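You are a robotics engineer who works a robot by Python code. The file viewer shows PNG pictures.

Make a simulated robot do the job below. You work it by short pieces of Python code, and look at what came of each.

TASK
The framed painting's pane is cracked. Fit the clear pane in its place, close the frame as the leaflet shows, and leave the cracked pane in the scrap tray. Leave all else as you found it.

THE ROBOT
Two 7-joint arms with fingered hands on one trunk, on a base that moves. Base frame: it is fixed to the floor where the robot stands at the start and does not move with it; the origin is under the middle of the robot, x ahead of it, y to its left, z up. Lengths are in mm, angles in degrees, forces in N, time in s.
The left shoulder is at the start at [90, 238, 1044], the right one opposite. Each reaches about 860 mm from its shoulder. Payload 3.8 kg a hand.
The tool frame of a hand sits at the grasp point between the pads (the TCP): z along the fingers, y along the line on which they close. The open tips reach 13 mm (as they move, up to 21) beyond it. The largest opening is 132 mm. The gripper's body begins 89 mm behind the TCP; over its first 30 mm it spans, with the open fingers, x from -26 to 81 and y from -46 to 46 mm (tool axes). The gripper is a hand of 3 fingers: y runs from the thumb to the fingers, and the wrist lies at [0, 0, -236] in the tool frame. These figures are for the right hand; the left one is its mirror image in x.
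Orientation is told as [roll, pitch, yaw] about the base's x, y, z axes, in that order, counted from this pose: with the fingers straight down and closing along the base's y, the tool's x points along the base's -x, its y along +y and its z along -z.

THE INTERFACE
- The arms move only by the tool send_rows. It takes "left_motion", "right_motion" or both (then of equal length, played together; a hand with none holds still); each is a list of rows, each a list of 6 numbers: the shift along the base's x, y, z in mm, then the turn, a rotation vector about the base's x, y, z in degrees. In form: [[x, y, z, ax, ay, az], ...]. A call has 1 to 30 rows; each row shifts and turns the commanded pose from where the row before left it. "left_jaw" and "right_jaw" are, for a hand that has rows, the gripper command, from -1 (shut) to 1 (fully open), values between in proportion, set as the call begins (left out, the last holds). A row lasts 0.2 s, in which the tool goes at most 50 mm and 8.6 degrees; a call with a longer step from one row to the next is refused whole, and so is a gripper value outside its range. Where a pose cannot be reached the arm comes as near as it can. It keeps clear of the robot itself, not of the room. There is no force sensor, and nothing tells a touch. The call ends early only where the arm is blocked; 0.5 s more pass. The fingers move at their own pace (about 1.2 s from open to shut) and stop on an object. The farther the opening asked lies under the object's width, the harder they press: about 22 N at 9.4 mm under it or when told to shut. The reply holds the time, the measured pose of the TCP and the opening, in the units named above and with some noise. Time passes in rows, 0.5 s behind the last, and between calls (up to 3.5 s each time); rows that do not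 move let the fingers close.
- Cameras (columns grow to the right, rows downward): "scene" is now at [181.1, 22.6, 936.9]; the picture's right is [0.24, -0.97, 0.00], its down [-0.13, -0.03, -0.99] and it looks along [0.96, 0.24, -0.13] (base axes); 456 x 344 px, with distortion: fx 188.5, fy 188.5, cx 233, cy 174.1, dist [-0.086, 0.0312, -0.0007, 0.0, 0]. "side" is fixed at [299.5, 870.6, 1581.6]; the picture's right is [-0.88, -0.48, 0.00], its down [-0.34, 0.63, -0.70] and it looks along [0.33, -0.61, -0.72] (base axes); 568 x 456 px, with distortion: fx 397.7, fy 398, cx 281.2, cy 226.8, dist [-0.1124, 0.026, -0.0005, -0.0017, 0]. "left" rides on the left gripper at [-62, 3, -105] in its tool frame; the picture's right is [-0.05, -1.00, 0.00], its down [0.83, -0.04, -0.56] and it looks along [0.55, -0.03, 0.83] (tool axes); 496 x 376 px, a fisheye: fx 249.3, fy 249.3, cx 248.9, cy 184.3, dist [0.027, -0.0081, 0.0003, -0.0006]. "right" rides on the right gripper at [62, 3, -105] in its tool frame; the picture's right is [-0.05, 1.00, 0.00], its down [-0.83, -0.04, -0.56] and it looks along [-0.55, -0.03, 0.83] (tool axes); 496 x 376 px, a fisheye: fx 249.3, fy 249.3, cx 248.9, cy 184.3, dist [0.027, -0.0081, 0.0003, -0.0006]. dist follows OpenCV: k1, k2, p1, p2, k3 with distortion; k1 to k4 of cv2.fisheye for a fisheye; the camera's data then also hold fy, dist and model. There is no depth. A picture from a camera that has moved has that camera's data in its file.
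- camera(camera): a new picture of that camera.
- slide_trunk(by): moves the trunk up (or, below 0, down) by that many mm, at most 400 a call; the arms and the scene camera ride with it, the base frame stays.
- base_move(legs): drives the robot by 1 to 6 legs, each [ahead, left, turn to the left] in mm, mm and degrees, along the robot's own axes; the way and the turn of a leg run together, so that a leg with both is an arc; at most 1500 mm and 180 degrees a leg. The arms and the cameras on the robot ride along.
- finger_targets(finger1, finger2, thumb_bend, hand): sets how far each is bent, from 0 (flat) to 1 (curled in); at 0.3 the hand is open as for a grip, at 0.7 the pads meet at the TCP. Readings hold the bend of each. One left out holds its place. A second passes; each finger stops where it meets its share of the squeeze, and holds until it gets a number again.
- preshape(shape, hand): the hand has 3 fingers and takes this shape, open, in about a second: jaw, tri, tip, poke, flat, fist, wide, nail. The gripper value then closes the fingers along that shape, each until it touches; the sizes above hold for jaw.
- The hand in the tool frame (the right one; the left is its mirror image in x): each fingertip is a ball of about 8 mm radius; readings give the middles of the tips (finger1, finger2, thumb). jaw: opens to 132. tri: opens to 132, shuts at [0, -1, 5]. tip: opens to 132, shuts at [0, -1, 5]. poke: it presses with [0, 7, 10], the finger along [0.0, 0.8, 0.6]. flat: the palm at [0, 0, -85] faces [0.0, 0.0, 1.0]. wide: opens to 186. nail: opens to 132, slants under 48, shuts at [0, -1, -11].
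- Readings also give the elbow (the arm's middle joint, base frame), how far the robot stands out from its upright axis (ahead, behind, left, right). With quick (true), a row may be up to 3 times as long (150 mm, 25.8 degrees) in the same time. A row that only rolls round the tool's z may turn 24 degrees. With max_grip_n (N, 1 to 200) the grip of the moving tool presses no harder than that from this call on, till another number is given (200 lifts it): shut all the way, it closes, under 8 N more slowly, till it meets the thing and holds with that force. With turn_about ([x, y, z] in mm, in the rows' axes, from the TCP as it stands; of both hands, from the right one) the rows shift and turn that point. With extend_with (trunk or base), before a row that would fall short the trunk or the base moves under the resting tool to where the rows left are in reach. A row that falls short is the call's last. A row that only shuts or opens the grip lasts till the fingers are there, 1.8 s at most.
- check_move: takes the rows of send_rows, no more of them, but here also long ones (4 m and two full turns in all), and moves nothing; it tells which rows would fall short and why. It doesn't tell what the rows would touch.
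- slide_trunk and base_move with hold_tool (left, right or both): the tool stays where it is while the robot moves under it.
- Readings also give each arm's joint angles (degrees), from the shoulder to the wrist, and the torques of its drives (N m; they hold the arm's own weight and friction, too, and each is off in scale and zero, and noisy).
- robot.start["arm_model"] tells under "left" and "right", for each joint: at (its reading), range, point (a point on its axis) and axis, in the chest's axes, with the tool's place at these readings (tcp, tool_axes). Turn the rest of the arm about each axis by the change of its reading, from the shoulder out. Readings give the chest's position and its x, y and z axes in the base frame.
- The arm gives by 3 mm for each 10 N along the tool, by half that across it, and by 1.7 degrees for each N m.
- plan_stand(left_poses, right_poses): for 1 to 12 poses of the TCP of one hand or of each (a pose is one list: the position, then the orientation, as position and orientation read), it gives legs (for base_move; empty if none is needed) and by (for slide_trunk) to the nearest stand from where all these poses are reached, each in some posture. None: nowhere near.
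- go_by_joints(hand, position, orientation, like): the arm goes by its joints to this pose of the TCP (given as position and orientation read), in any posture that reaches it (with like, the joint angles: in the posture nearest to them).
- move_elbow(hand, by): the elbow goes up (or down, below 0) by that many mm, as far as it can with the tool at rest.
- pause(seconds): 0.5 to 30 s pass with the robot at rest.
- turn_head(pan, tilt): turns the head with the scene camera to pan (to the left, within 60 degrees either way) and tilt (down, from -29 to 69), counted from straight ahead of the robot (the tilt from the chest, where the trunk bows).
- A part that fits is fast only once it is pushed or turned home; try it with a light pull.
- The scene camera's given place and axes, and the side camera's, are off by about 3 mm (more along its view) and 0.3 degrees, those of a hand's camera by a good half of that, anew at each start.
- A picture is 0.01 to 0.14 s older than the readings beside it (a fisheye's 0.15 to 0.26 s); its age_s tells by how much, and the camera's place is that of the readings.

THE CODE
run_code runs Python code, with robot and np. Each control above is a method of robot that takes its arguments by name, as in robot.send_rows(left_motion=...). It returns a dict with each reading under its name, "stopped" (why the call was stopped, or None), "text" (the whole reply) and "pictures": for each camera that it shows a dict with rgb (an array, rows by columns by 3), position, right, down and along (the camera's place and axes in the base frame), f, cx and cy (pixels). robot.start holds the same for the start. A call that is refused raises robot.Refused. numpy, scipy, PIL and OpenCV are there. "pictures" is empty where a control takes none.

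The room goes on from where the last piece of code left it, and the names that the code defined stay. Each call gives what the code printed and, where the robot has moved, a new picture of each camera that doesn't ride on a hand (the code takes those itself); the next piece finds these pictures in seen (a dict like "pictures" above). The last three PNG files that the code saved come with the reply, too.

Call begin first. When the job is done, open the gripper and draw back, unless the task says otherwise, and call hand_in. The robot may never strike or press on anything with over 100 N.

Request:
begin()

```text
The code runs in /workdir/runs/start0.
t: 0.0
left_position: [435.2, 415.8, 1006.7]
left_orientation: [0.0, 0.0, 0.0]
left_width: 132.0
left_shape: jaw
left_bend: [0.3, 0.3, 0.3]
left_fingertips: [[-12.2, 73.9, 5.0], [12.1, 74.8, 4.7], [-0.4, -74.9, 3.6]]
left_joint angles: [80.3, 99.3, -21.2, 101.8, -73.3, 114.3, -57.5]
left_joint torques: [7.5, 9.39, 6.21, -0.95, -0.03, -0.01, 0.01]
left_elbow: [195.3, 537.4, 1112.6]
right_position: [371.5, -20.7, 1042.9]
right_orientation: [0.0, 0.0, -0.1]
right_width: 132.0
right_shape: jaw
right_bend: [0.3, 0.3, 0.3]
right_fingertips: [[11.7, 74.1, 5.1], [-12.1, 74.4, 5.4], [-0.1, -74.4, 4.5]]
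right_joint angles: [127.2, 41.9, -47.2, 107.6, 113.5, -115.2, 12.5]
right_joint torques: [13.01, 3.58, 5.06, -2.14, -0.03, 0.02, 0.01]
right_elbow: [402.2, -284.7, 1144.3]
trunk travel left (down, up): [-350.0, 132.0]
robot x, y, heading: [2.0, 0.1, -0.1]
stands out: [523.0, 280.0, 602.0, 350.0]
chest position: [46.9, 0.9, 1050.3]
chest axes: [[0.874, 0.0, -0.4859], [0.0, 1.0, 0.0], [0.4859, 0.0, 0.874]]
head pan, tilt: [14.1, 7.6]
at 0 s; pictures: scene, side
```

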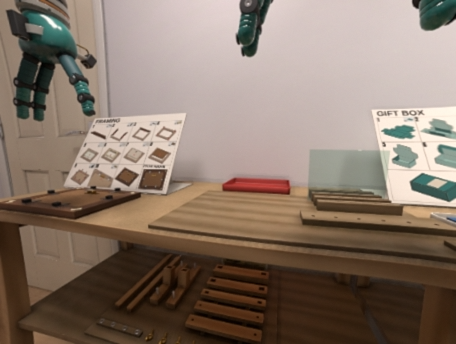

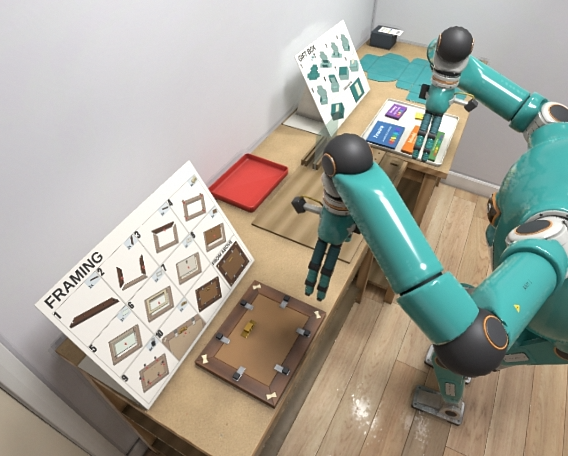

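```python
import os, cv2, json
from PIL import Image
print(os.getcwd())
print(robot.start.keys())
print(json.dumps(robot.start['arm_model'],default=lambda o:o.tolist() if hasattr(o,'tolist') else str(o))[:3000])
def save(p,name,s=2,crop=None):
    im=p['rgb']
    if crop: im=im[crop[1]:crop[3],crop[0]:crop[2]]
    im=cv2.resize(im,None,fx=s,fy=s,interpolation=cv2.INTER_CUBIC)
    Image.fromarray(im).save(name+'.png')
def cam(c):
    r=robot.camera(camera=c)
    return r['pictures'][c]
pl=cam('left');pr=cam('right');ps=cam('side')
print({k:v for k,v in pl.items() if k!='rgb'})
save(pl,'l');save(pr,'r');save(ps,'s',3,(20,140,360,420))
```

```text
/workdir/runs/start0
dict_keys(['stopped', 'text', 't', 'left_position', 'left_orientation', 'left_width', 'left_shape', 'left_bend', 'left_fingertips', 'left_joint angles', 'left_joint torques', 'left_elbow', 'right_position', 'right_orientation', 'right_width', 'right_shape', 'right_bend', 'right_fingertips', 'right_joint angles', 'right_joint torques', 'right_elbow', 'trunk travel left (down, up)', 'robot x, y, heading', 'stands out', 'chest position', 'chest axes', 'head pan, tilt', 'pictures', 'arm_model'])
{"left": {"at": [80.34, 99.34, -21.2, 101.8, -73.33, 114.34, -57.46], "range": [[-66.0, 170.0], [-23.0, 147.0], [-147.0, 147.0], [2.0, 144.0], [-164.0, 164.0], [-115.0, 115.0], [-172.0, 172.0]], "point": [[20.0, 173.9, 0.0], [40.1, 237.9, 16.2], [53.1, 330.1, 42.4], [98.6, 536.3, 127.4], [150.4, 515.4, 210.0], [245.8, 416.3, 358.4], [272.5, 416.3, 310.4]], "axis": [[0.0, -0.9553, -0.2955], [0.1678, -0.2913, 0.9418], [-0.1346, -0.9532, -0.2709], [0.8499, 0.0295, -0.5262], [-0.4712, 0.4896, -0.7336], [0.4698, 0.8433, 0.2611], [-0.4859, 0.0001, 0.874]], "slides": [false, false, false, false, false, false, false], "tcp": [360.6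, 416.3, 151.9], "tool_axes": [[-0.874, -0.0006, -0.4859], [-0.0004, 1.0, -0.0004], [0.4859, -0.0001, -0.874]]}, "right": {"at": [127.2, 41.92, -47.24, 107.64, 113.51, -115.17, 12.5], "range": [[-66.0, 170.0], [-23.0, 147.0], [-147.0, 147.0], [2.0, 144.0], [-164.0, 164.0], [-115.0, 115.0], [-172.0, 172.0]], "point": [[20.0, -173.9, 0.0], [36.3, -233.2, 31.3], [106.2, -256.2, 94.0], [264.6, -284.6, 254.9], [247.6, -199.5, 304.1], [171.3, -20.7, 360.2], [198.0, -20.6, 312.1]], "axis": [[0.0, -0.9553, 0.2955], [0.6045, -0.2354, -0.761], [0.7235, -0.2374, 0.6482], [-0.6701, -0.4671, 0.5769], [-0.3772, 0.8837, 0.2773], [0.8536, 0.2155, 0.4743], [0.4857, 0.0004, -0.8741]], "slides": [false, false, false, false, false, false, false], "tcp": [286.1, -20.6, 153.6], "tool_axes": [[-0.8741, 0.0009, -0.4857], [0.0006, 1.0, 0.0008], [0.4857, 0.0004, -0.8741]]}}
{'position': array([ 497.8,  418.1, 1110.7]), 'right': array([ 5.200e-02, -9.986e-01, -1.000e-04]), 'down': array([-0.8301, -0.0433,  0.5559]), 'along': array([-0.5551, -0.0289, -0.8312]), 'f': 249.3, 'cx': 248.9, 'cy': 184.3, 'fy': 249.3, 'dist': array([ 0.027 , -0.0081,  0.0003, -0.0006]), 'model': 'fisheye', 'age_s': 0.226}
at 0 s; pictures: l.png, r.png, s.png
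```

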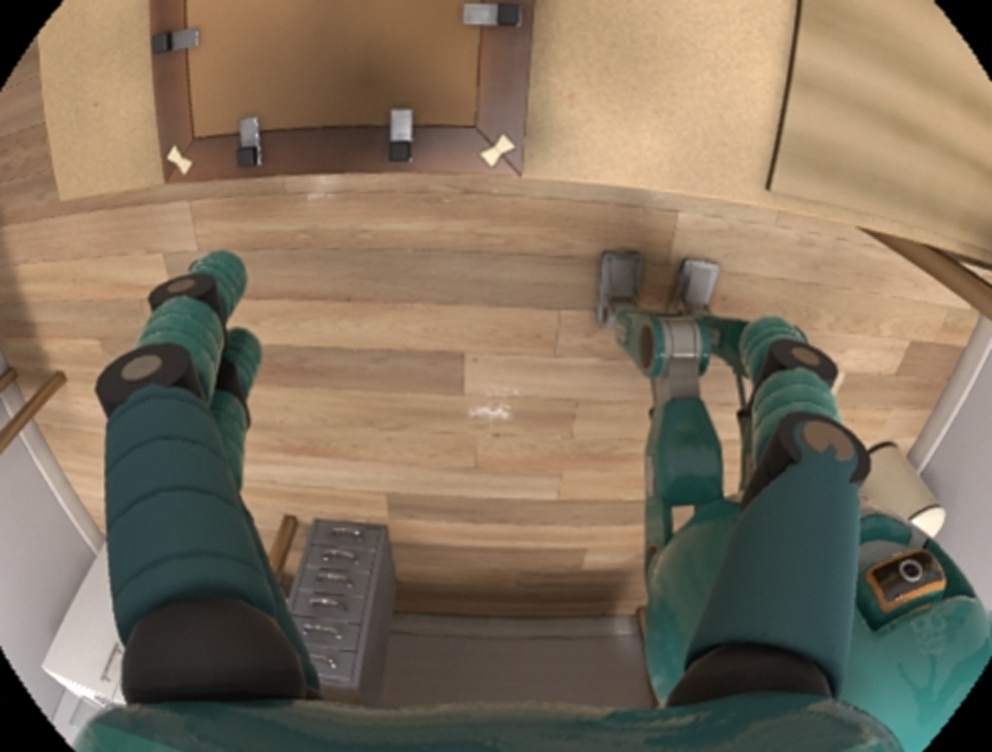

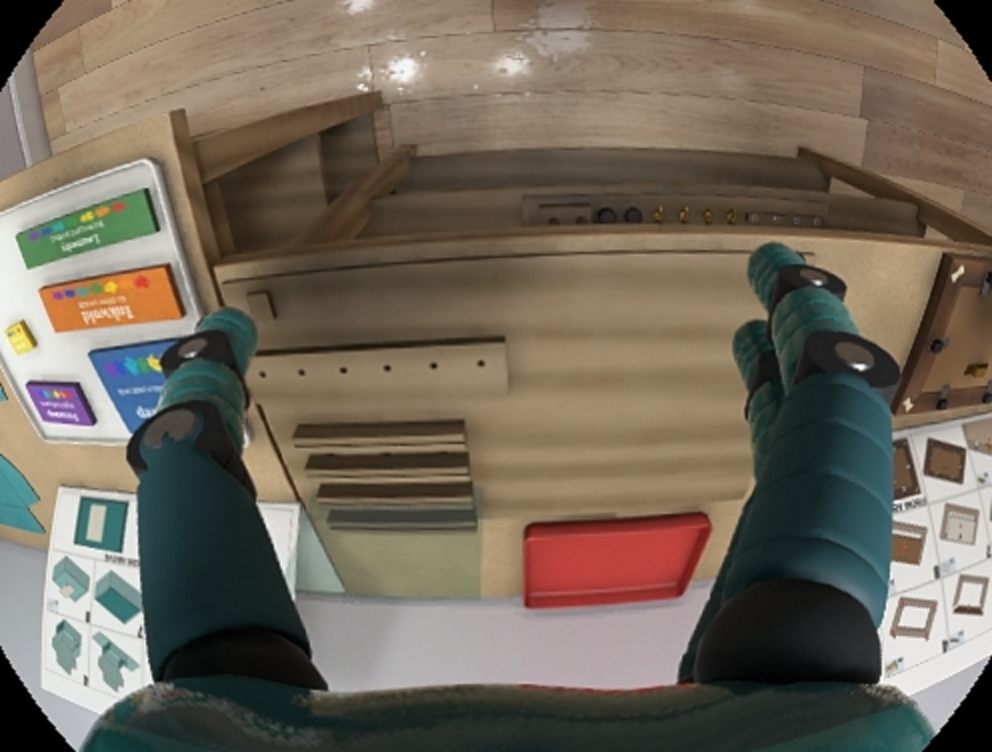

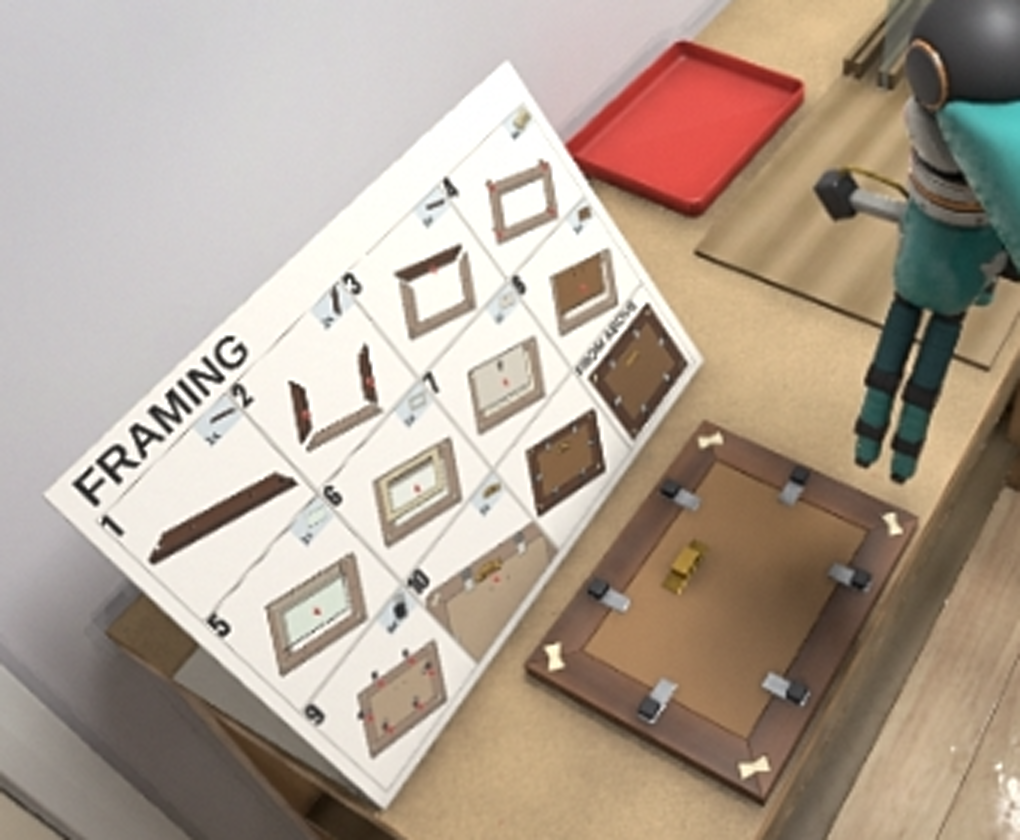

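```python
from scipy.spatial.transform import Rotation as Rot
np.set_printoptions(precision=1,suppress=True)
R0=np.diag([-1.,1,-1])
def RofO(o): return Rot.from_euler('xyz',o,degrees=True).as_matrix()@R0
def OofR(R): return Rot.from_matrix(R@R0).as_euler('xyz',degrees=True)
def Kof(p): return np.array([[p['f'],0,p['cx']],[0,p.get('fy',p['f']),p['cy']],[0,0,1.]])
def Rc(p): return np.array([p['right'],p['down'],p['along']],float)
def ray(p,uv):
    uv=np.array(uv,float).reshape(-1,1,2)
    if p.get('model')=='fisheye': n=cv2.fisheye.undistortPoints(uv,Kof(p),np.array(p['dist'],float)[:4])
    else: n=cv2.undistortPointsIter(uv,Kof(p),np.array(p['dist'],float),None,None,(3,100,1e-9))
    n=n.reshape(-1,2); d=np.c_[n,np.ones(len(n))]@Rc(p)
    return d/np.linalg.norm(d,axis=1)[:,None]
def proj(p,X):
    X=np.array(X,float).reshape(-1,3); c=(X-np.array(p['position']))@Rc(p).T
    if p.get('model')=='fisheye':
        r=np.hypot(c[:,0],c[:,1]);th=np.arctan2(r,c[:,2]);k=p['dist']
        td=th*(1+k[0]*th**2+k[1]*th**4+k[2]*th**6+k[3]*th**8)
        s=td/np.maximum(r,1e-9)
        return np.c_[p['f']*c[:,0]*s+p['cx'],p.get('fy',p['f'])*c[:,1]*s+p['cy']]
    x=c[:,0]/c[:,2];y=c[:,1]/c[:,2];k1,k2,p1,p2,k3=p['dist'];r2=x*x+y*y
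    f=1+k1*r2+k2*r2**2+k3*r2**3
    xd=x*f+2*p1*x*y+p2*(r2+2*x*x);yd=y*f+p1*(r2+2*y*y)+2*p2*x*y
    return np.c_[p['f']*xd+p['cx'],p.get('fy',p['f'])*yd+p['cy']]
def onz(p,uv,z):
    d=ray(p,uv);o=np.array(p['position'],float)
    return o+d*((z-o[2])/d[:,2])[:,None]
def tri(obs):
    A=np.zeros((3,3));b=np.zeros(3);L=[]
    for p,uv in obs:
        d=ray(p,uv)[0];M=np.eye(3)-np.outer(d,d);A+=M;b+=M@np.array(p['position']);L.append((M,np.array(p['position'])))
    X=np.linalg.solve(A,b)
    return X,[round(float(np.linalg.norm(M@(X-o))),1) for M,o in L]
s0=robot.start['pictures']['scene']; sd0=robot.start['pictures']['side']
print({k:v for k,v in sd0.items() if k!='rgb'})
# keys
print(tri([(pl,(179/2,159/2)),(ps,(20+753/3,140+767/3))]))
print(tri([(pl,(497/2,150/2)),(ps,(20+892/3,140+523/3))]))
print(onz(ps,[(20+554/3,140+657/3),(20+710/3,140+440/3)],840))
r=robot.turn_head(pan=45,tilt=5)
print(r['text'])
p=cam('scene');save(p,'a',3)
```

```text
{'position': array([ 299.5,  870.6, 1581.6]), 'right': array([-0.9, -0.5,  0. ]), 'down': array([-0.3,  0.6, -0.7]), 'along': array([ 0.3, -0.6, -0.7]), 'f': 397.7, 'cx': 281.2, 'cy': 226.8, 'fy': 398.0, 'dist': array([-0.1,  0. , -0. , -0. ,  0. ]), 'model': 'radial', 'age_s': 0.1}
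(array([454.6, 624.5, 815. ]), [0.9, 0.9])
(array([453.6, 416.9, 817.1]), [1.2, 1.2])
[[602.4 632.3 840. ]
 [602.3 430.9 840. ]]
t: 1.2
left_position: [435.2, 415.8, 1006.7]
left_orientation: [0.0, 0.0, 0.0]
left_width: 132.0
left_shape: jaw
left_bend: [0.3, 0.3, 0.3]
left_fingertips: [[-12.2, 73.9, 5.0], [12.1, 74.8, 4.7], [-0.4, -74.9, 3.6]]
left_joint angles: [80.3, 99.3, -21.2, 101.8, -73.3, 114.3, -57.5]
left_joint torques: [7.6, 9.27, 6.4, -0.94, -0.04, -0.02, 0.03]
left_elbow: [195.3, 537.4, 1112.6]
right_position: [371.5, -20.7, 1042.9]
right_orientation: [0.0, 0.0, -0.1]
right_width: 132.0
right_shape: jaw
right_bend: [0.3, 0.3, 0.3]
right_fingertips: [[11.7, 74.1, 5.1], [-12.1, 74.4, 5.4], [-0.1, -74.4, 4.5]]
right_joint angles: [127.2, 41.9, -47.2, 107.6, 113.5, -115.2, 12.5]
right_joint torques: [13.07, 3.54, 5.07, -2.08, -0.01, 0.03, 0.01]
right_elbow: [402.2, -284.7, 1144.3]
trunk travel left (down, up): [-350.0, 132.0]
robot x, y, heading: [2.0, 0.1, -0.1]
stands out: [523.0, 280.0, 602.0, 350.0]
chest position: [46.9, 0.9, 1050.3]
chest axes: [[0.874, 0.0, -0.4859], [0.0, 1.0, 0.0], [0.4859, 0.0, 0.874]]
head pan, tilt: [34.3, 5.0]
cut short: leg 1
at 1 s; pictures: scene, side, a.png
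```

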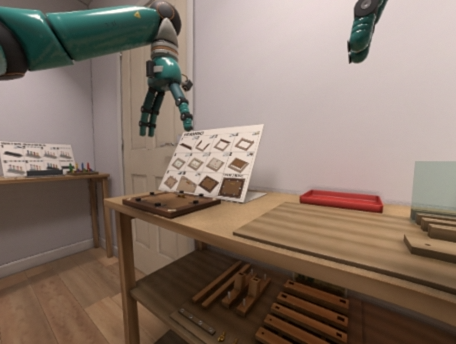

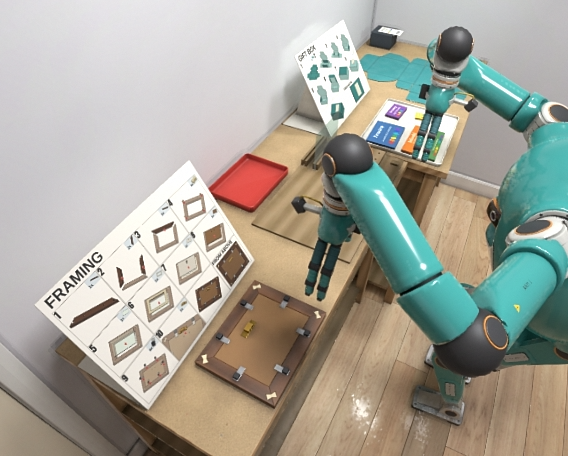

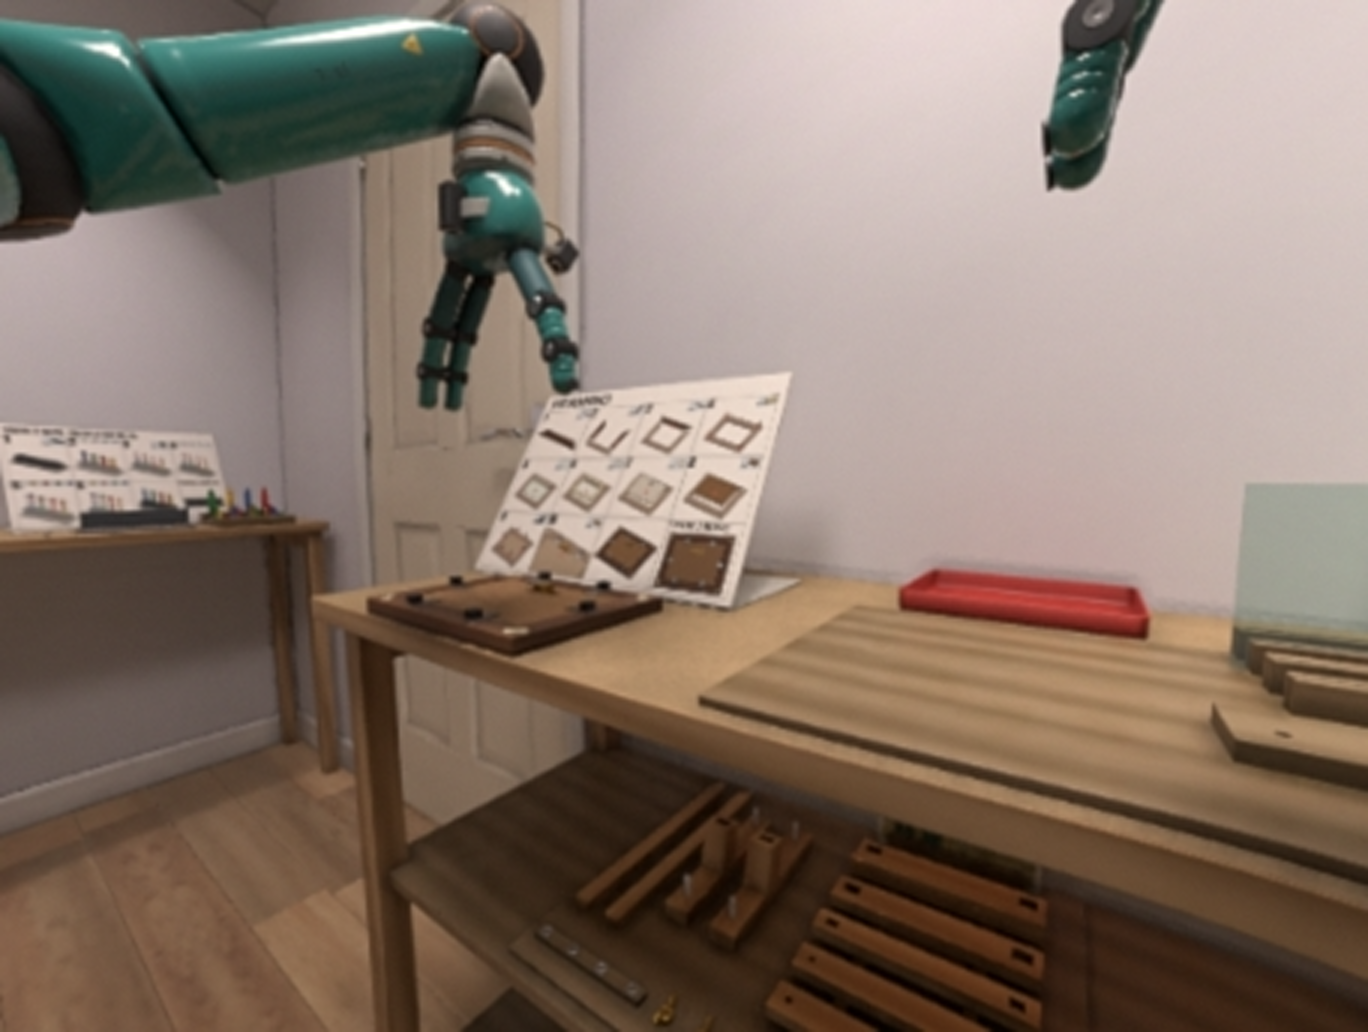

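```python
sc=p
def S(u,v): return (20+u/3,140+v/3)
print('leaf TR',tri([(sc,(792/3,373/3)),(ps,S(508,61))]))
print('leaf BR',tri([(sc,(730/3,607/3)),(ps,S(703,360))]))
print('leaf TL',tri([(sc,(548/3,396/3)),(ps,S(45,495))]))
print('leaf BL',onz(ps,S(385,806),798))
print('board corner',tri([(sc,(700/3,698/3)),(ps,S(990,366)),(pl,(768/2,188/2))]))
print('tray',onz(ps,[S(683,42),S(803,88),S(697,208)],815))
print('tray r',onz(pr,[(524/2,527/2),(710/2,514/2),(690/2,593/2),(525/2,607/2)],815))
ST={}
def upd(r):
    for k,v in r.items():
        if k not in('pictures','text'): ST[k]=v
    return r
upd(r)
CMD={h:[np.array(ST[h+'_position'],float),RofO(ST[h+'_orientation'])] for h in('left','right')}
def sync(h): CMD[h]=[np.array(ST[h+'_position'],float),RofO(ST[h+'_orientation'])]
def mkrows(h,pos=None,ori=None,R=None,step=40,astep=7,n=None):
    p0,Ra=CMD[h]
    p1=p0 if pos is None else np.array(pos,float)
    Rb=R if R is not None else (Ra if ori is None else RofO(ori))
    rv=Rot.from_matrix(Rb@Ra.T).as_rotvec(degrees=True)
    if n is None: n=max(1,int(np.ceil(max(np.linalg.norm(p1-p0)/step,np.linalg.norm(rv)/astep))))
    return [list(map(float,np.r_[(p1-p0)/n,rv/n]))]*n,p1,Rb
def brief(h,r=None):
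    e=np.array(ST[h+'_position'])-CMD[h][0]
    print(h,'pos',ST[h+'_position'],'ori',ST[h+'_orientation'],'w',ST[h+'_width'],'err',e,'stop',ST.get('stopped'))
def send(h,rows,jaw=None,**kw):
    a={h+'_motion':rows}
    if jaw is not None:a[h+'_jaw']=float(jaw)
    r=upd(robot.send_rows(**a,**kw))
    return r
def mv(h,pos=None,ori=None,R=None,jaw=None,step=40,astep=7,n=None,quiet=False,**kw):
    rows,p1,Rb=mkrows(h,pos,ori,R,step,astep,n)
    for i in range(0,len(rows),30):
        r=send(h,rows[i:i+30],jaw,**kw)
        if r['stopped'] or 'short' in r['text']:
            print('!!',r['stopped'],[l for l in r['text'].split('\n') if 'short' in l or 'block' in l or 'stop' in l]); sync(h); brief(h); return r
    CMD[h]=[p1,Rb]
    if not quiet: brief(h)
    return r
def chk(h,pos=None,ori=None,R=None):
    rows,_,_=mkrows(h,pos,ori,R)
    r=robot.check_move(**{h+'_motion':rows[:30]}); print(r['text']); return r
chk('left',[560,540,1080],[0,-75,0])
chk('left',[520,540,980],[0,0,0])
```

```text
leaf TR (array([ 810.3,  350.9, 1065. ]), [2.1, 2.1])
leaf BR (array([661. , 346.4, 805.3]), [3.6, 3.6])
leaf TL (array([ 791.4,  769.7, 1067.9]), [3.5, 3.5])
leaf BL [[654.4 759.4 798. ]]
board corner (array([446.6, 236.9, 805.5]), [4.5, 3.1, 1.5])
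tray [[911.7 -23.8 815. ]
 [757.9 -13.9 815. ]
 [759.6 195.  815. ]]
tray r [[735.  -12.9 815. ]
 [738.1 195.7 815. ]
 [912.5 212.6 815. ]
 [910.7 -13.9 815. ]]
every row is in reach
left fingertips at the last pose, as now bent (base frame): [[568.0, 615.0, 1091.0], [562.0, 615.0, 1067.0], [564.0, 466.0, 1079.0]]
every row is in reach
left fingertips at the last pose, as now bent (base frame): [[532.0, 614.0, 975.0], [508.0, 614.0, 975.0], [520.0, 465.0, 976.0]]
at 1 s; pictures: scene, side
```

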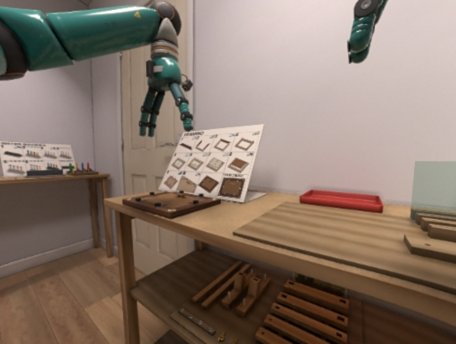

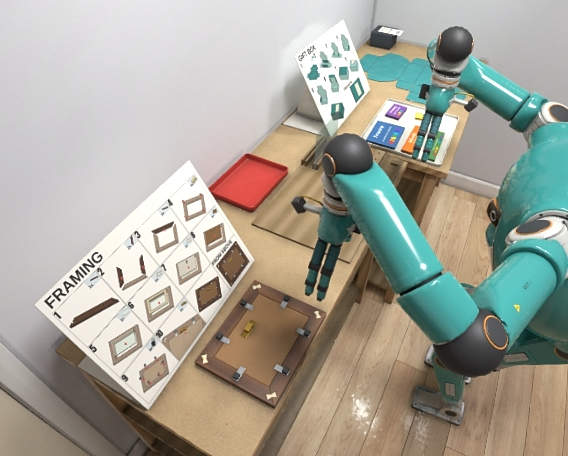

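```python
mv('left',[540,555,1020],[0,-85,0])
mv('left',[620,555,975],[0,-85,0])
p=cam('left');save(p,'a',3)
```

```text
left pos [541.2, 556.8, 1019.9] ori [-2.2, -85.0, 2.5] w 132.0 err [ 1.2  1.8 -0.1] stop None
left pos [620.8, 556.7, 974.8] ori [-2.2, -85.0, 2.3] w 132.0 err [ 0.8  1.7 -0.2] stop None
at 5 s; pictures: scene, side, a.png
```

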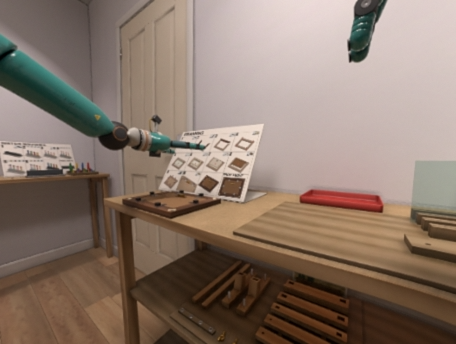

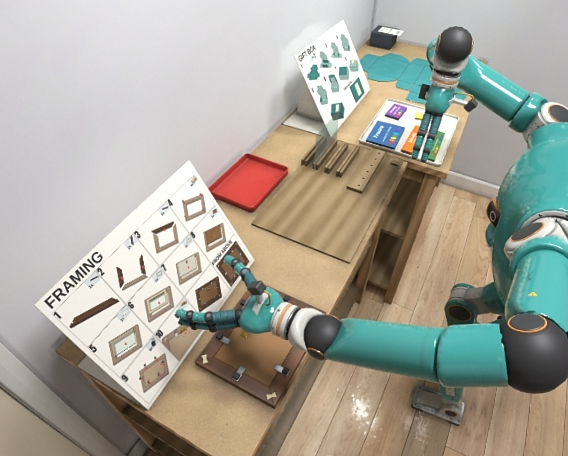

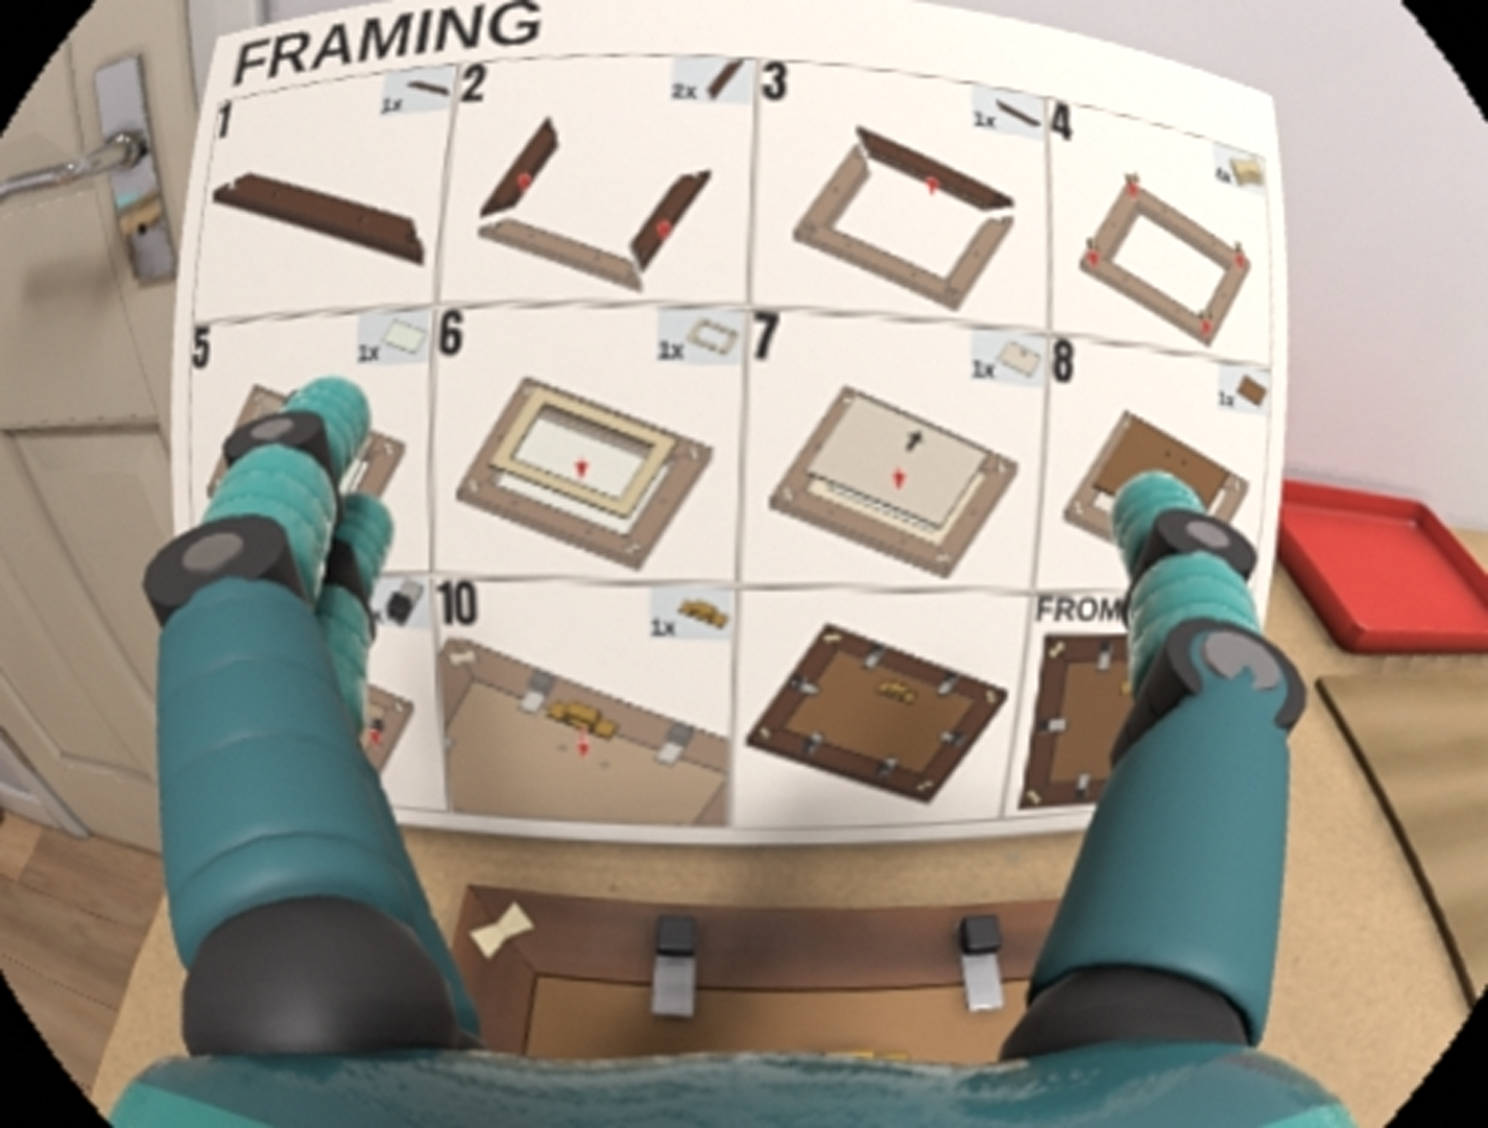

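```python
mv('left',[640,660,915],[0,-85,0])
p=cam('left');save(p,'a',4,(100,0,400,300))
mv('left',[640,450,915],[0,-85,0])
p=cam('left');save(p,'b',4,(100,0,400,300))
```

```text
left pos [640.6, 657.8, 913.5] ori [-2.4, -85.0, 2.7] w 132.0 err [ 0.6 -2.2 -1.5] stop None
left pos [641.3, 448.8, 914.8] ori [-1.9, -84.8, 2.2] w 132.0 err [ 1.3 -1.2 -0.2] stop None
at 8 s; pictures: scene, side, a.png, b.png
```

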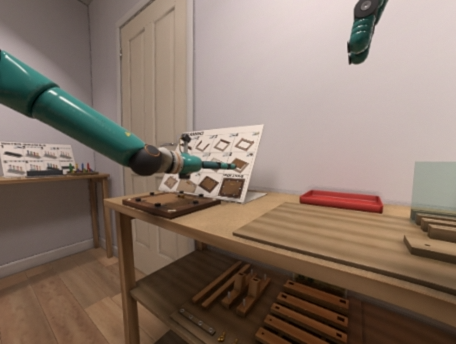

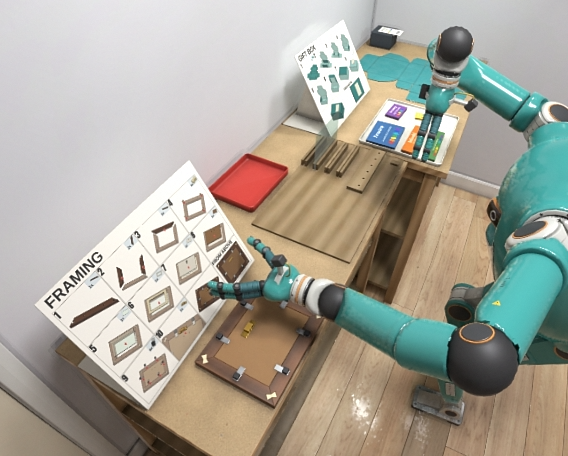

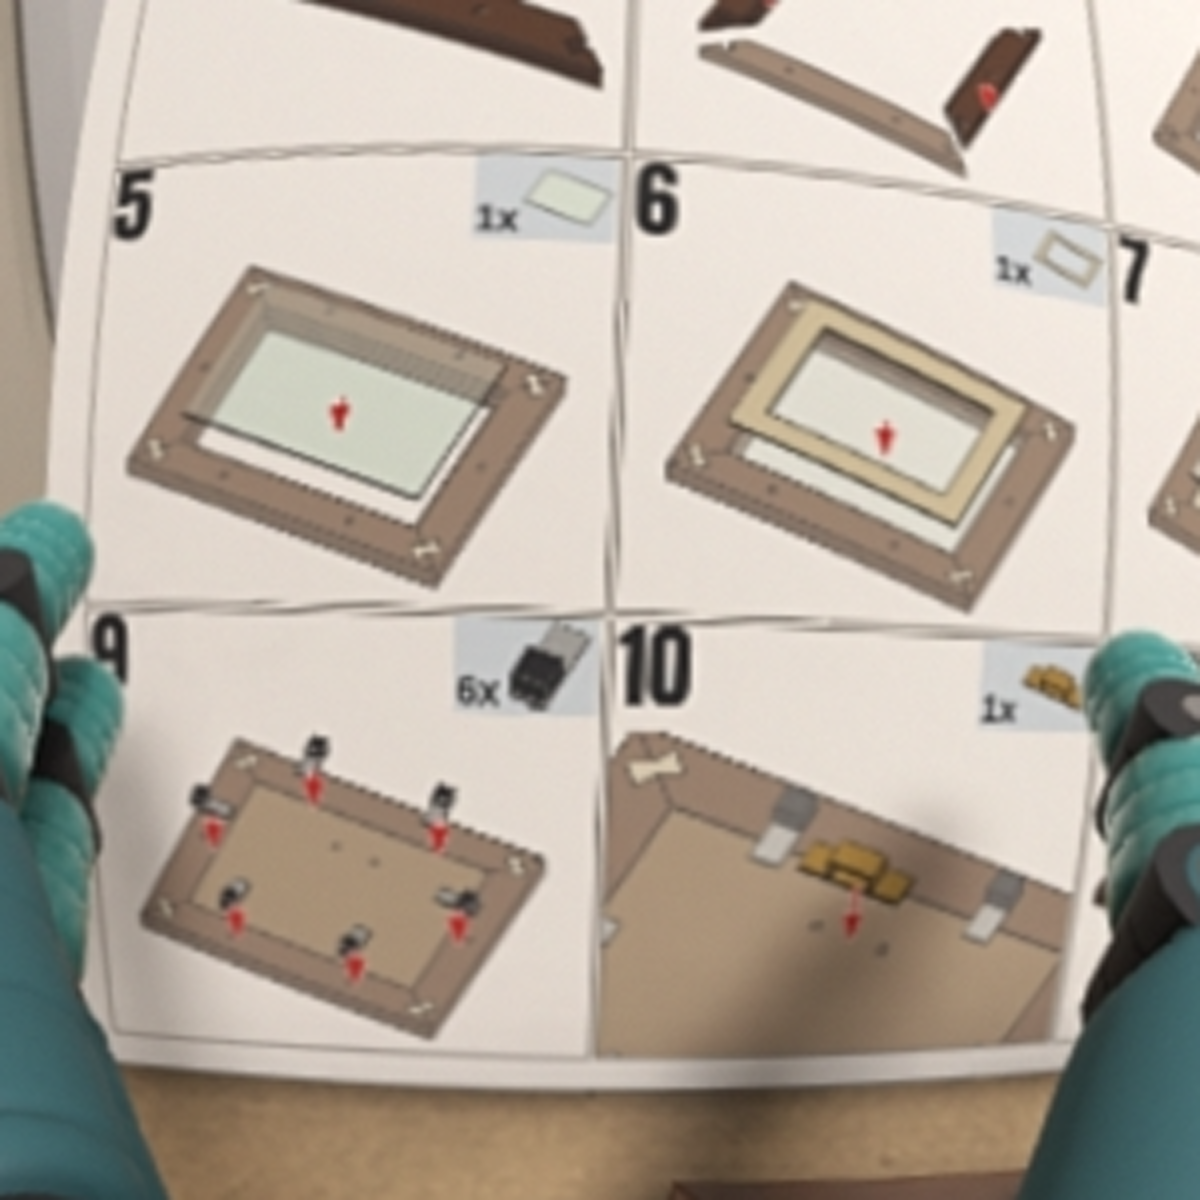

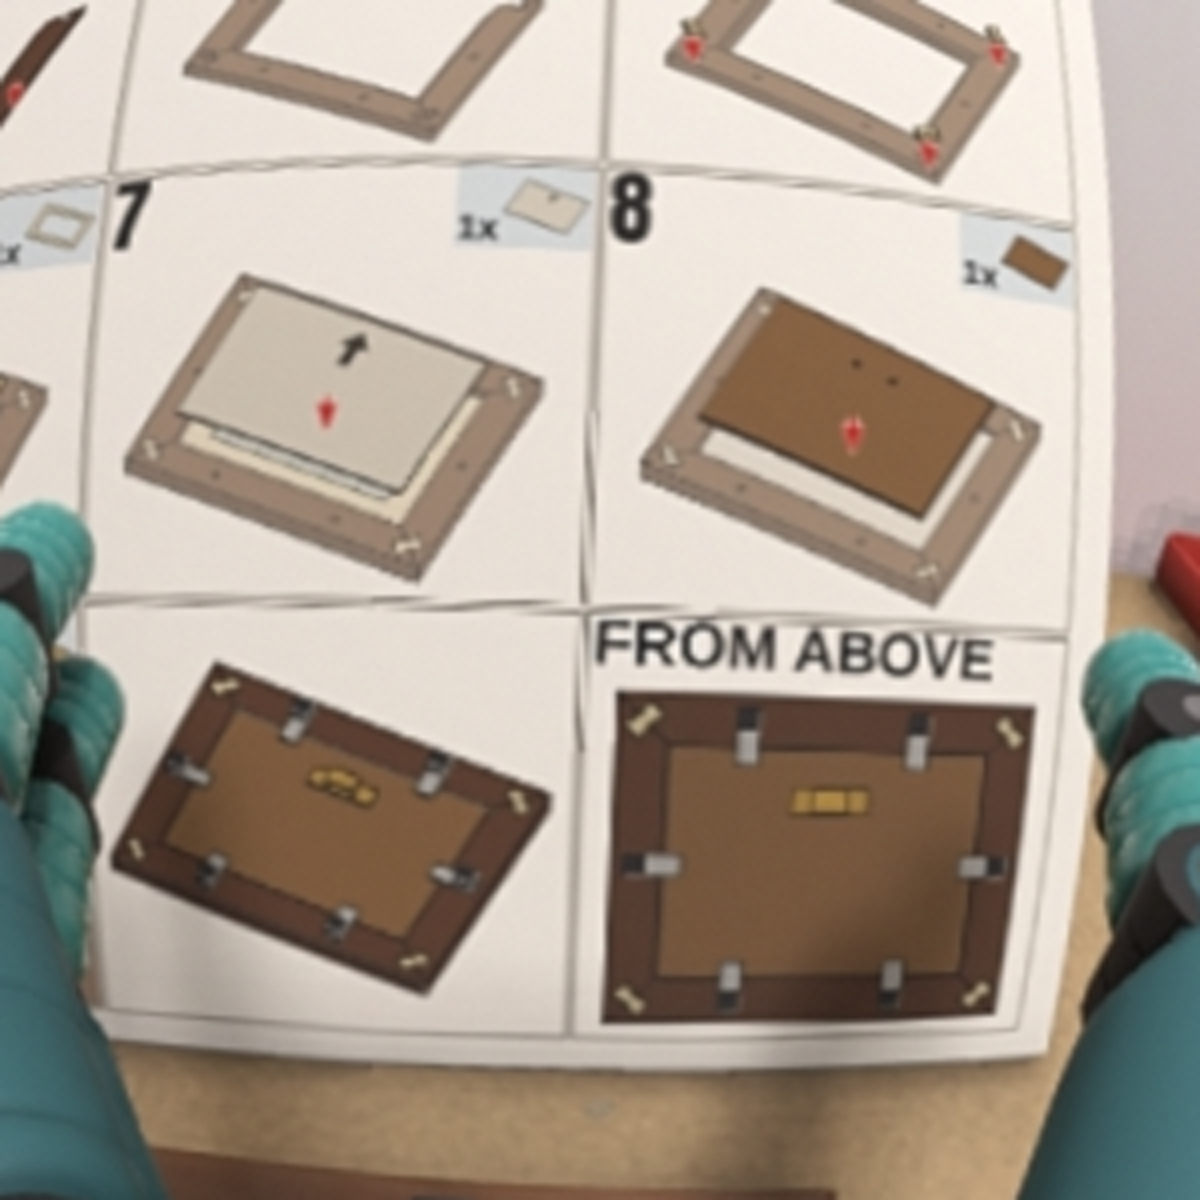

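```python
mv('left',[560,520,960],[0,-70,0])
mv('left',[540,520,930],[0,-33,0])
pA=cam('left');save(pA,'a',3)
mv('left',[540,520,880],[0,-33,0])
pB=cam('left');save(pB,'b',3)
print(ST['left_joint angles'])
```

```text
left pos [560.0, 521.0, 960.2] ori [-0.3, -69.6, 0.4] w 132.0 err [0.  1.  0.2] stop None
left pos [541.7, 519.1, 928.9] ori [-0.2, -32.9, 0.3] w 132.0 err [ 1.7 -0.9 -1.1] stop None
left pos [540.9, 519.4, 879.6] ori [-0.3, -33.0, 0.3] w 132.0 err [ 0.9 -0.6 -0.4] stop None
[14.0, 138.2, -23.9, 100.1, -25.2, 18.8, -110.5]
at 12 s; pictures: scene, side, a.png, b.png
```

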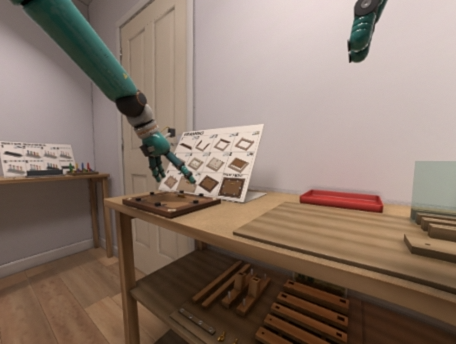

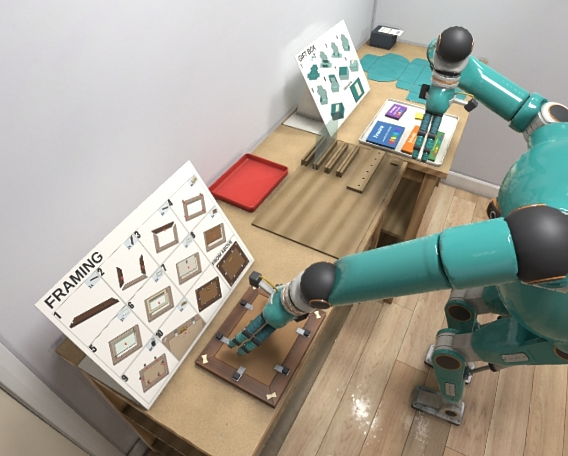

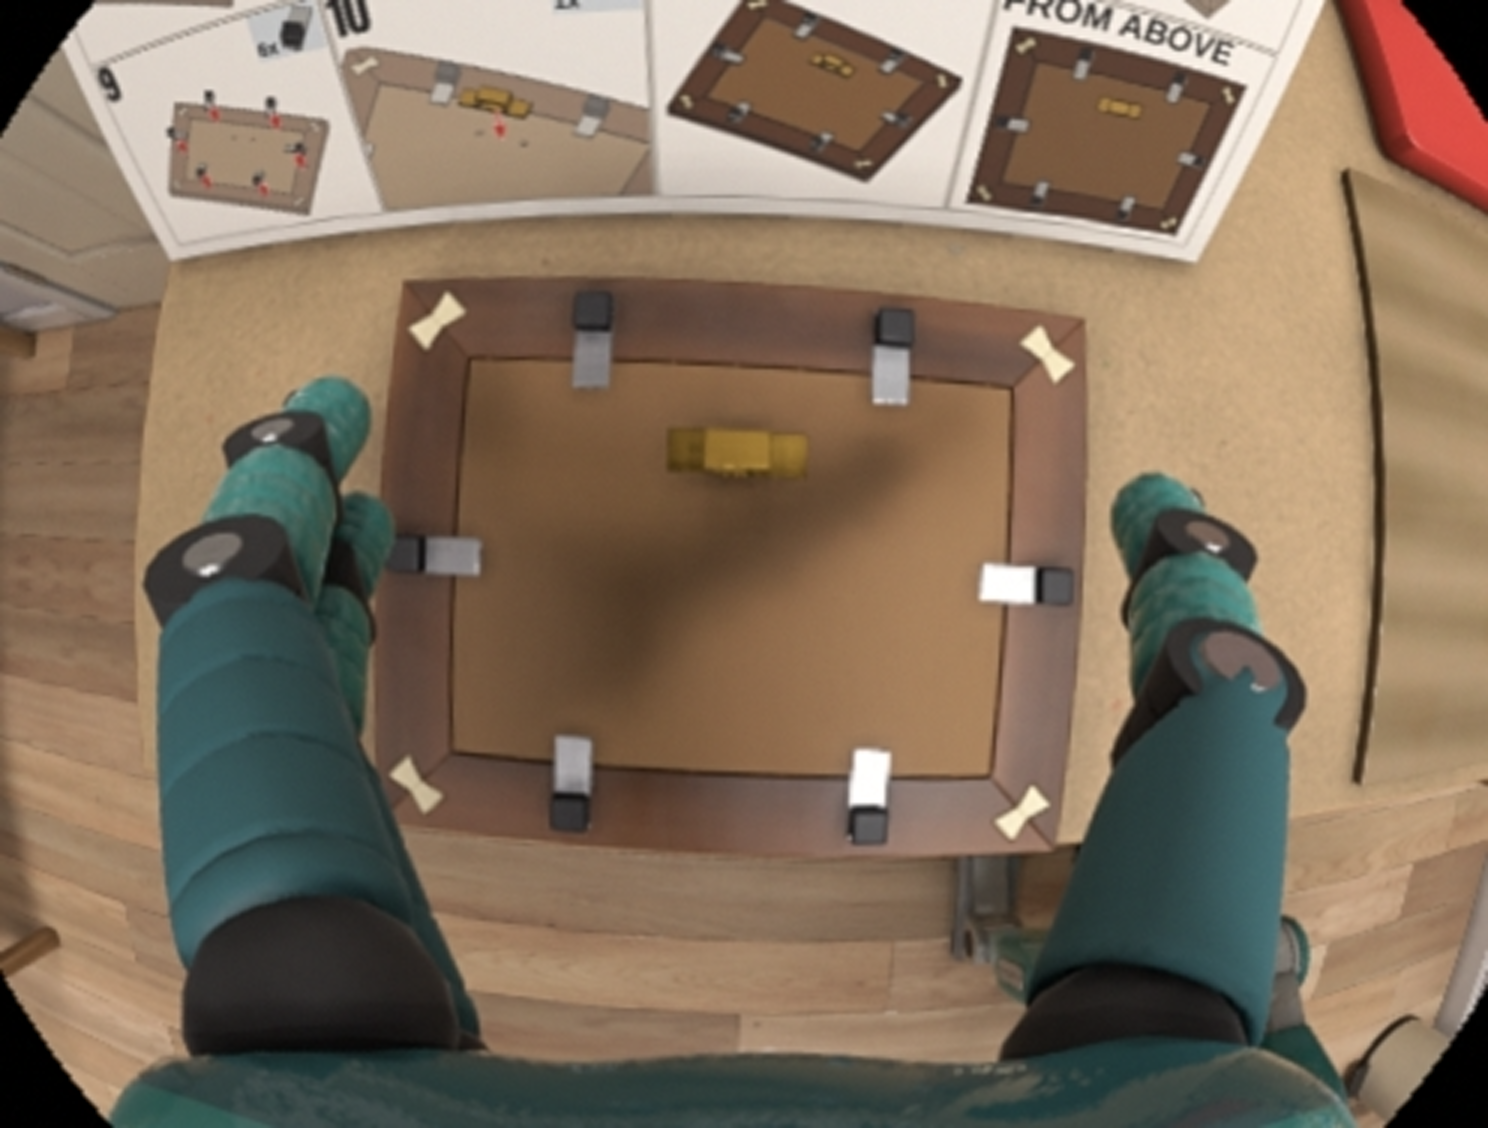

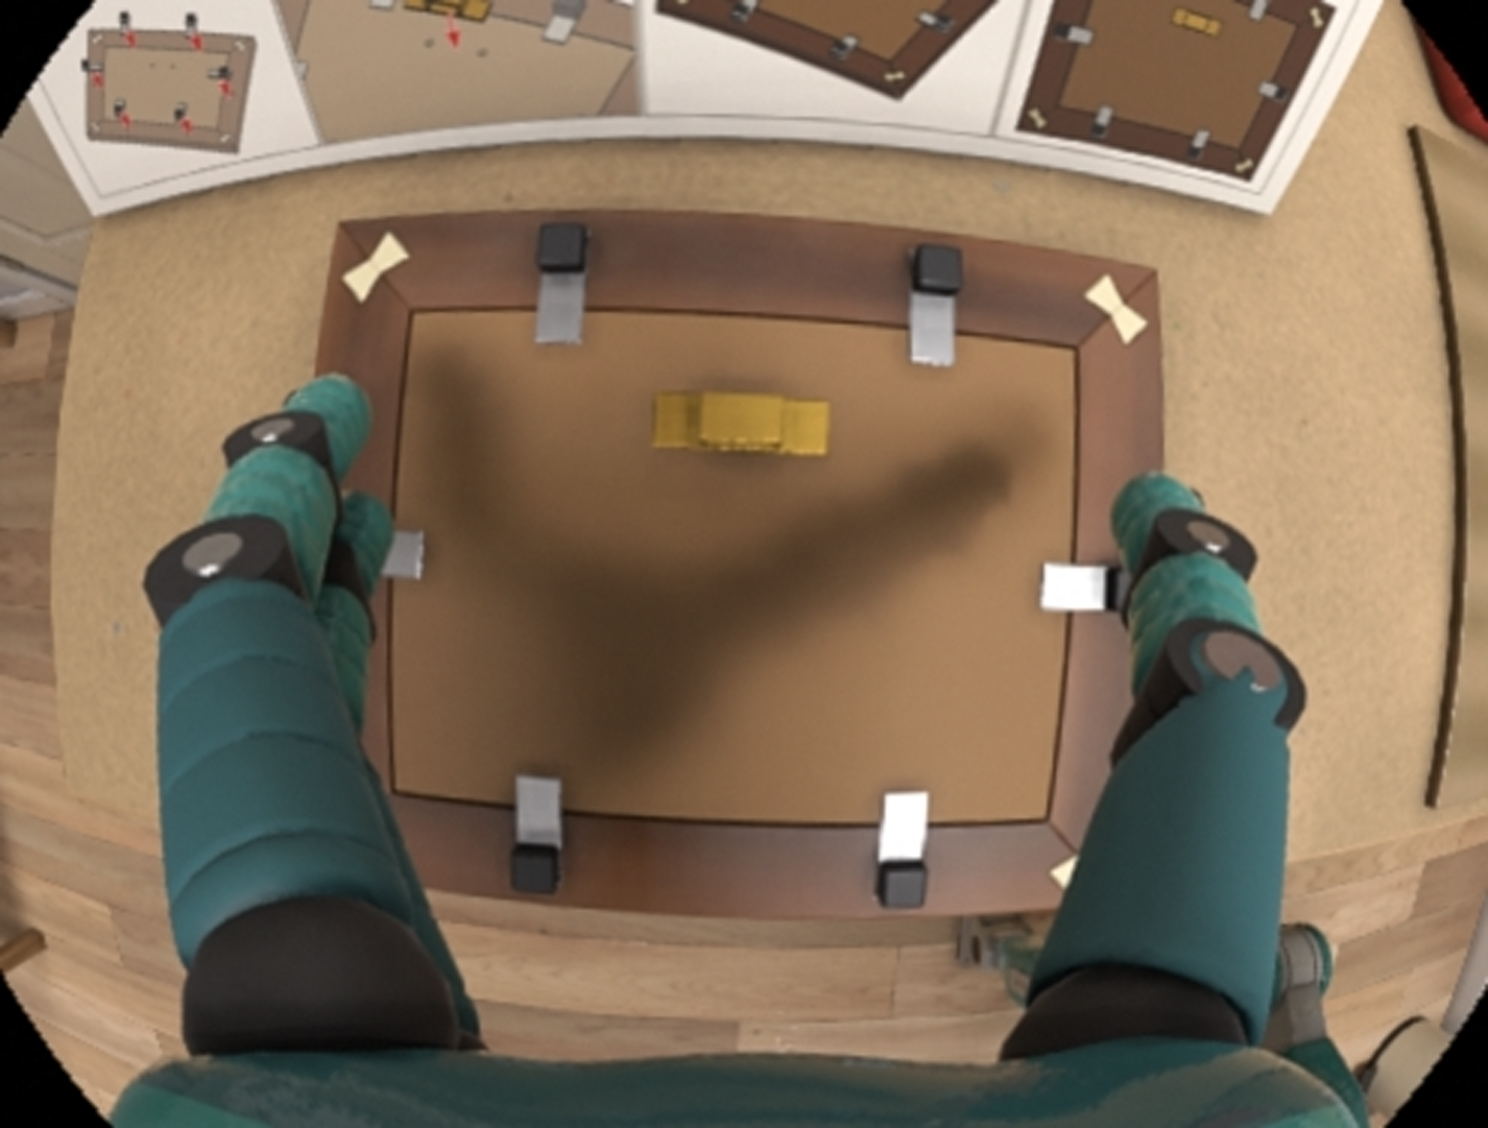

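```python
def ortho(p,z,x0,x1,y0,y1,s=4,name=None,grid=20,marks=None):
    # image up = +x, left = +y
    xs=x1-(np.arange(int((x1-x0)*s))+.5)/s; ys=y1-(np.arange(int((y1-y0)*s))+.5)/s
    Y,X=np.meshgrid(ys,xs); P=np.c_[X.ravel(),Y.ravel(),np.full(X.size,z)]
    uv=proj(p,P).astype(np.float32).reshape(X.shape+(2,))
    im=cv2.remap(p['rgb'],uv[...,0],uv[...,1],cv2.INTER_CUBIC)
    raw=im.copy()
    if grid:
        ov=im.copy()
        for x in np.arange(np.ceil(x0/grid)*grid,x1,grid):
            v=int((x1-x)*s); cv2.line(ov,(0,v),(im.shape[1],v),(0,255,255),1)
        for y in np.arange(np.ceil(y0/grid)*grid,y1,grid):
            u=int((y1-y)*s); cv2.line(ov,(u,0),(u,im.shape[0]),(0,255,255),1)
        im=cv2.addWeighted(im,.7,ov,.3,0)
        for x in np.arange(np.ceil(x0/grid)*grid,x1,grid):
            cv2.putText(im,'%d'%x,(2,int((x1-x)*s)-2),0,.45,(255,255,0),1)
        for y in np.arange(np.ceil(y0/grid)*grid,y1,grid):
            cv2.putText(im,'%d'%y,(int((y1-y)*s)+2,12),0,.45,(255,255,0),1)
    for m in (marks or []):
        cv2.drawMarker(im,(int((y1-m[1])*s),int((x1-m[0])*s)),(255,0,0),cv2.MARKER_CROSS,12,1)
    if name: Image.fromarray(im).save(name+'.png')
    return im if grid else raw
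def U(u,v,s=3,c=(0,0)): return (c[0]+(u+.5)/s-.5,c[1]+(v+.5)/s-.5)
for a,b,c in [((437,320),(376,266),(554,657)),((1047,353),(1116,309),(710,440)),((593,310),(562,246),(600,587)),((894,327),(938,268),(674,487)),((737,450),(741,420),(690,560)),((568,812),(534,869),(797,690)),((868,825),(902,885),(860,577))]:
    print(tri([(pA,U(*a)),(pB,U(*b)),(ps,U(*c,3,(20,140)))]))
ortho(pA,816,420,660,370,680,4,'a')
mv('left',[500,480,1000],[0,-20,0])
chk('right',[600,-120,960],[0,0,0])
print(ST['right_joint angles'])
```

```text
(array([610.1, 624.1, 815.4]), [3.0, 0.2, 3.2])
(array([604.7, 423.1, 828.6]), [3.2, 1.6, 3.4])
(array([609.8, 567.7, 824.7]), [2.6, 0.2, 2.4])
(array([607. , 474.1, 830.2]), [2.3, 0.8, 1.8])
(array([565.2, 520.6, 830.1]), [1.9, 0.8, 1.1])
(array([452.2, 568.5, 828.2]), [3.3, 1.7, 2.0])
(array([452.9, 475.4, 831.7]), [3.3, 2.2, 1.2])
left pos [502.0, 482.0, 999.5] ori [0.0, -20.0, 0.3] w 132.0 err [ 2.   2.  -0.5] stop None
every row is in reach
right fingertips at the last pose, as now bent (base frame): [[587.0, -46.0, 957.0], [611.0, -46.0, 957.0], [600.0, -195.0, 958.0]]
[127.2, 41.9, -47.2, 107.6, 113.5, -115.2, 12.5]
at 13 s; pictures: scene, side, a.png
```

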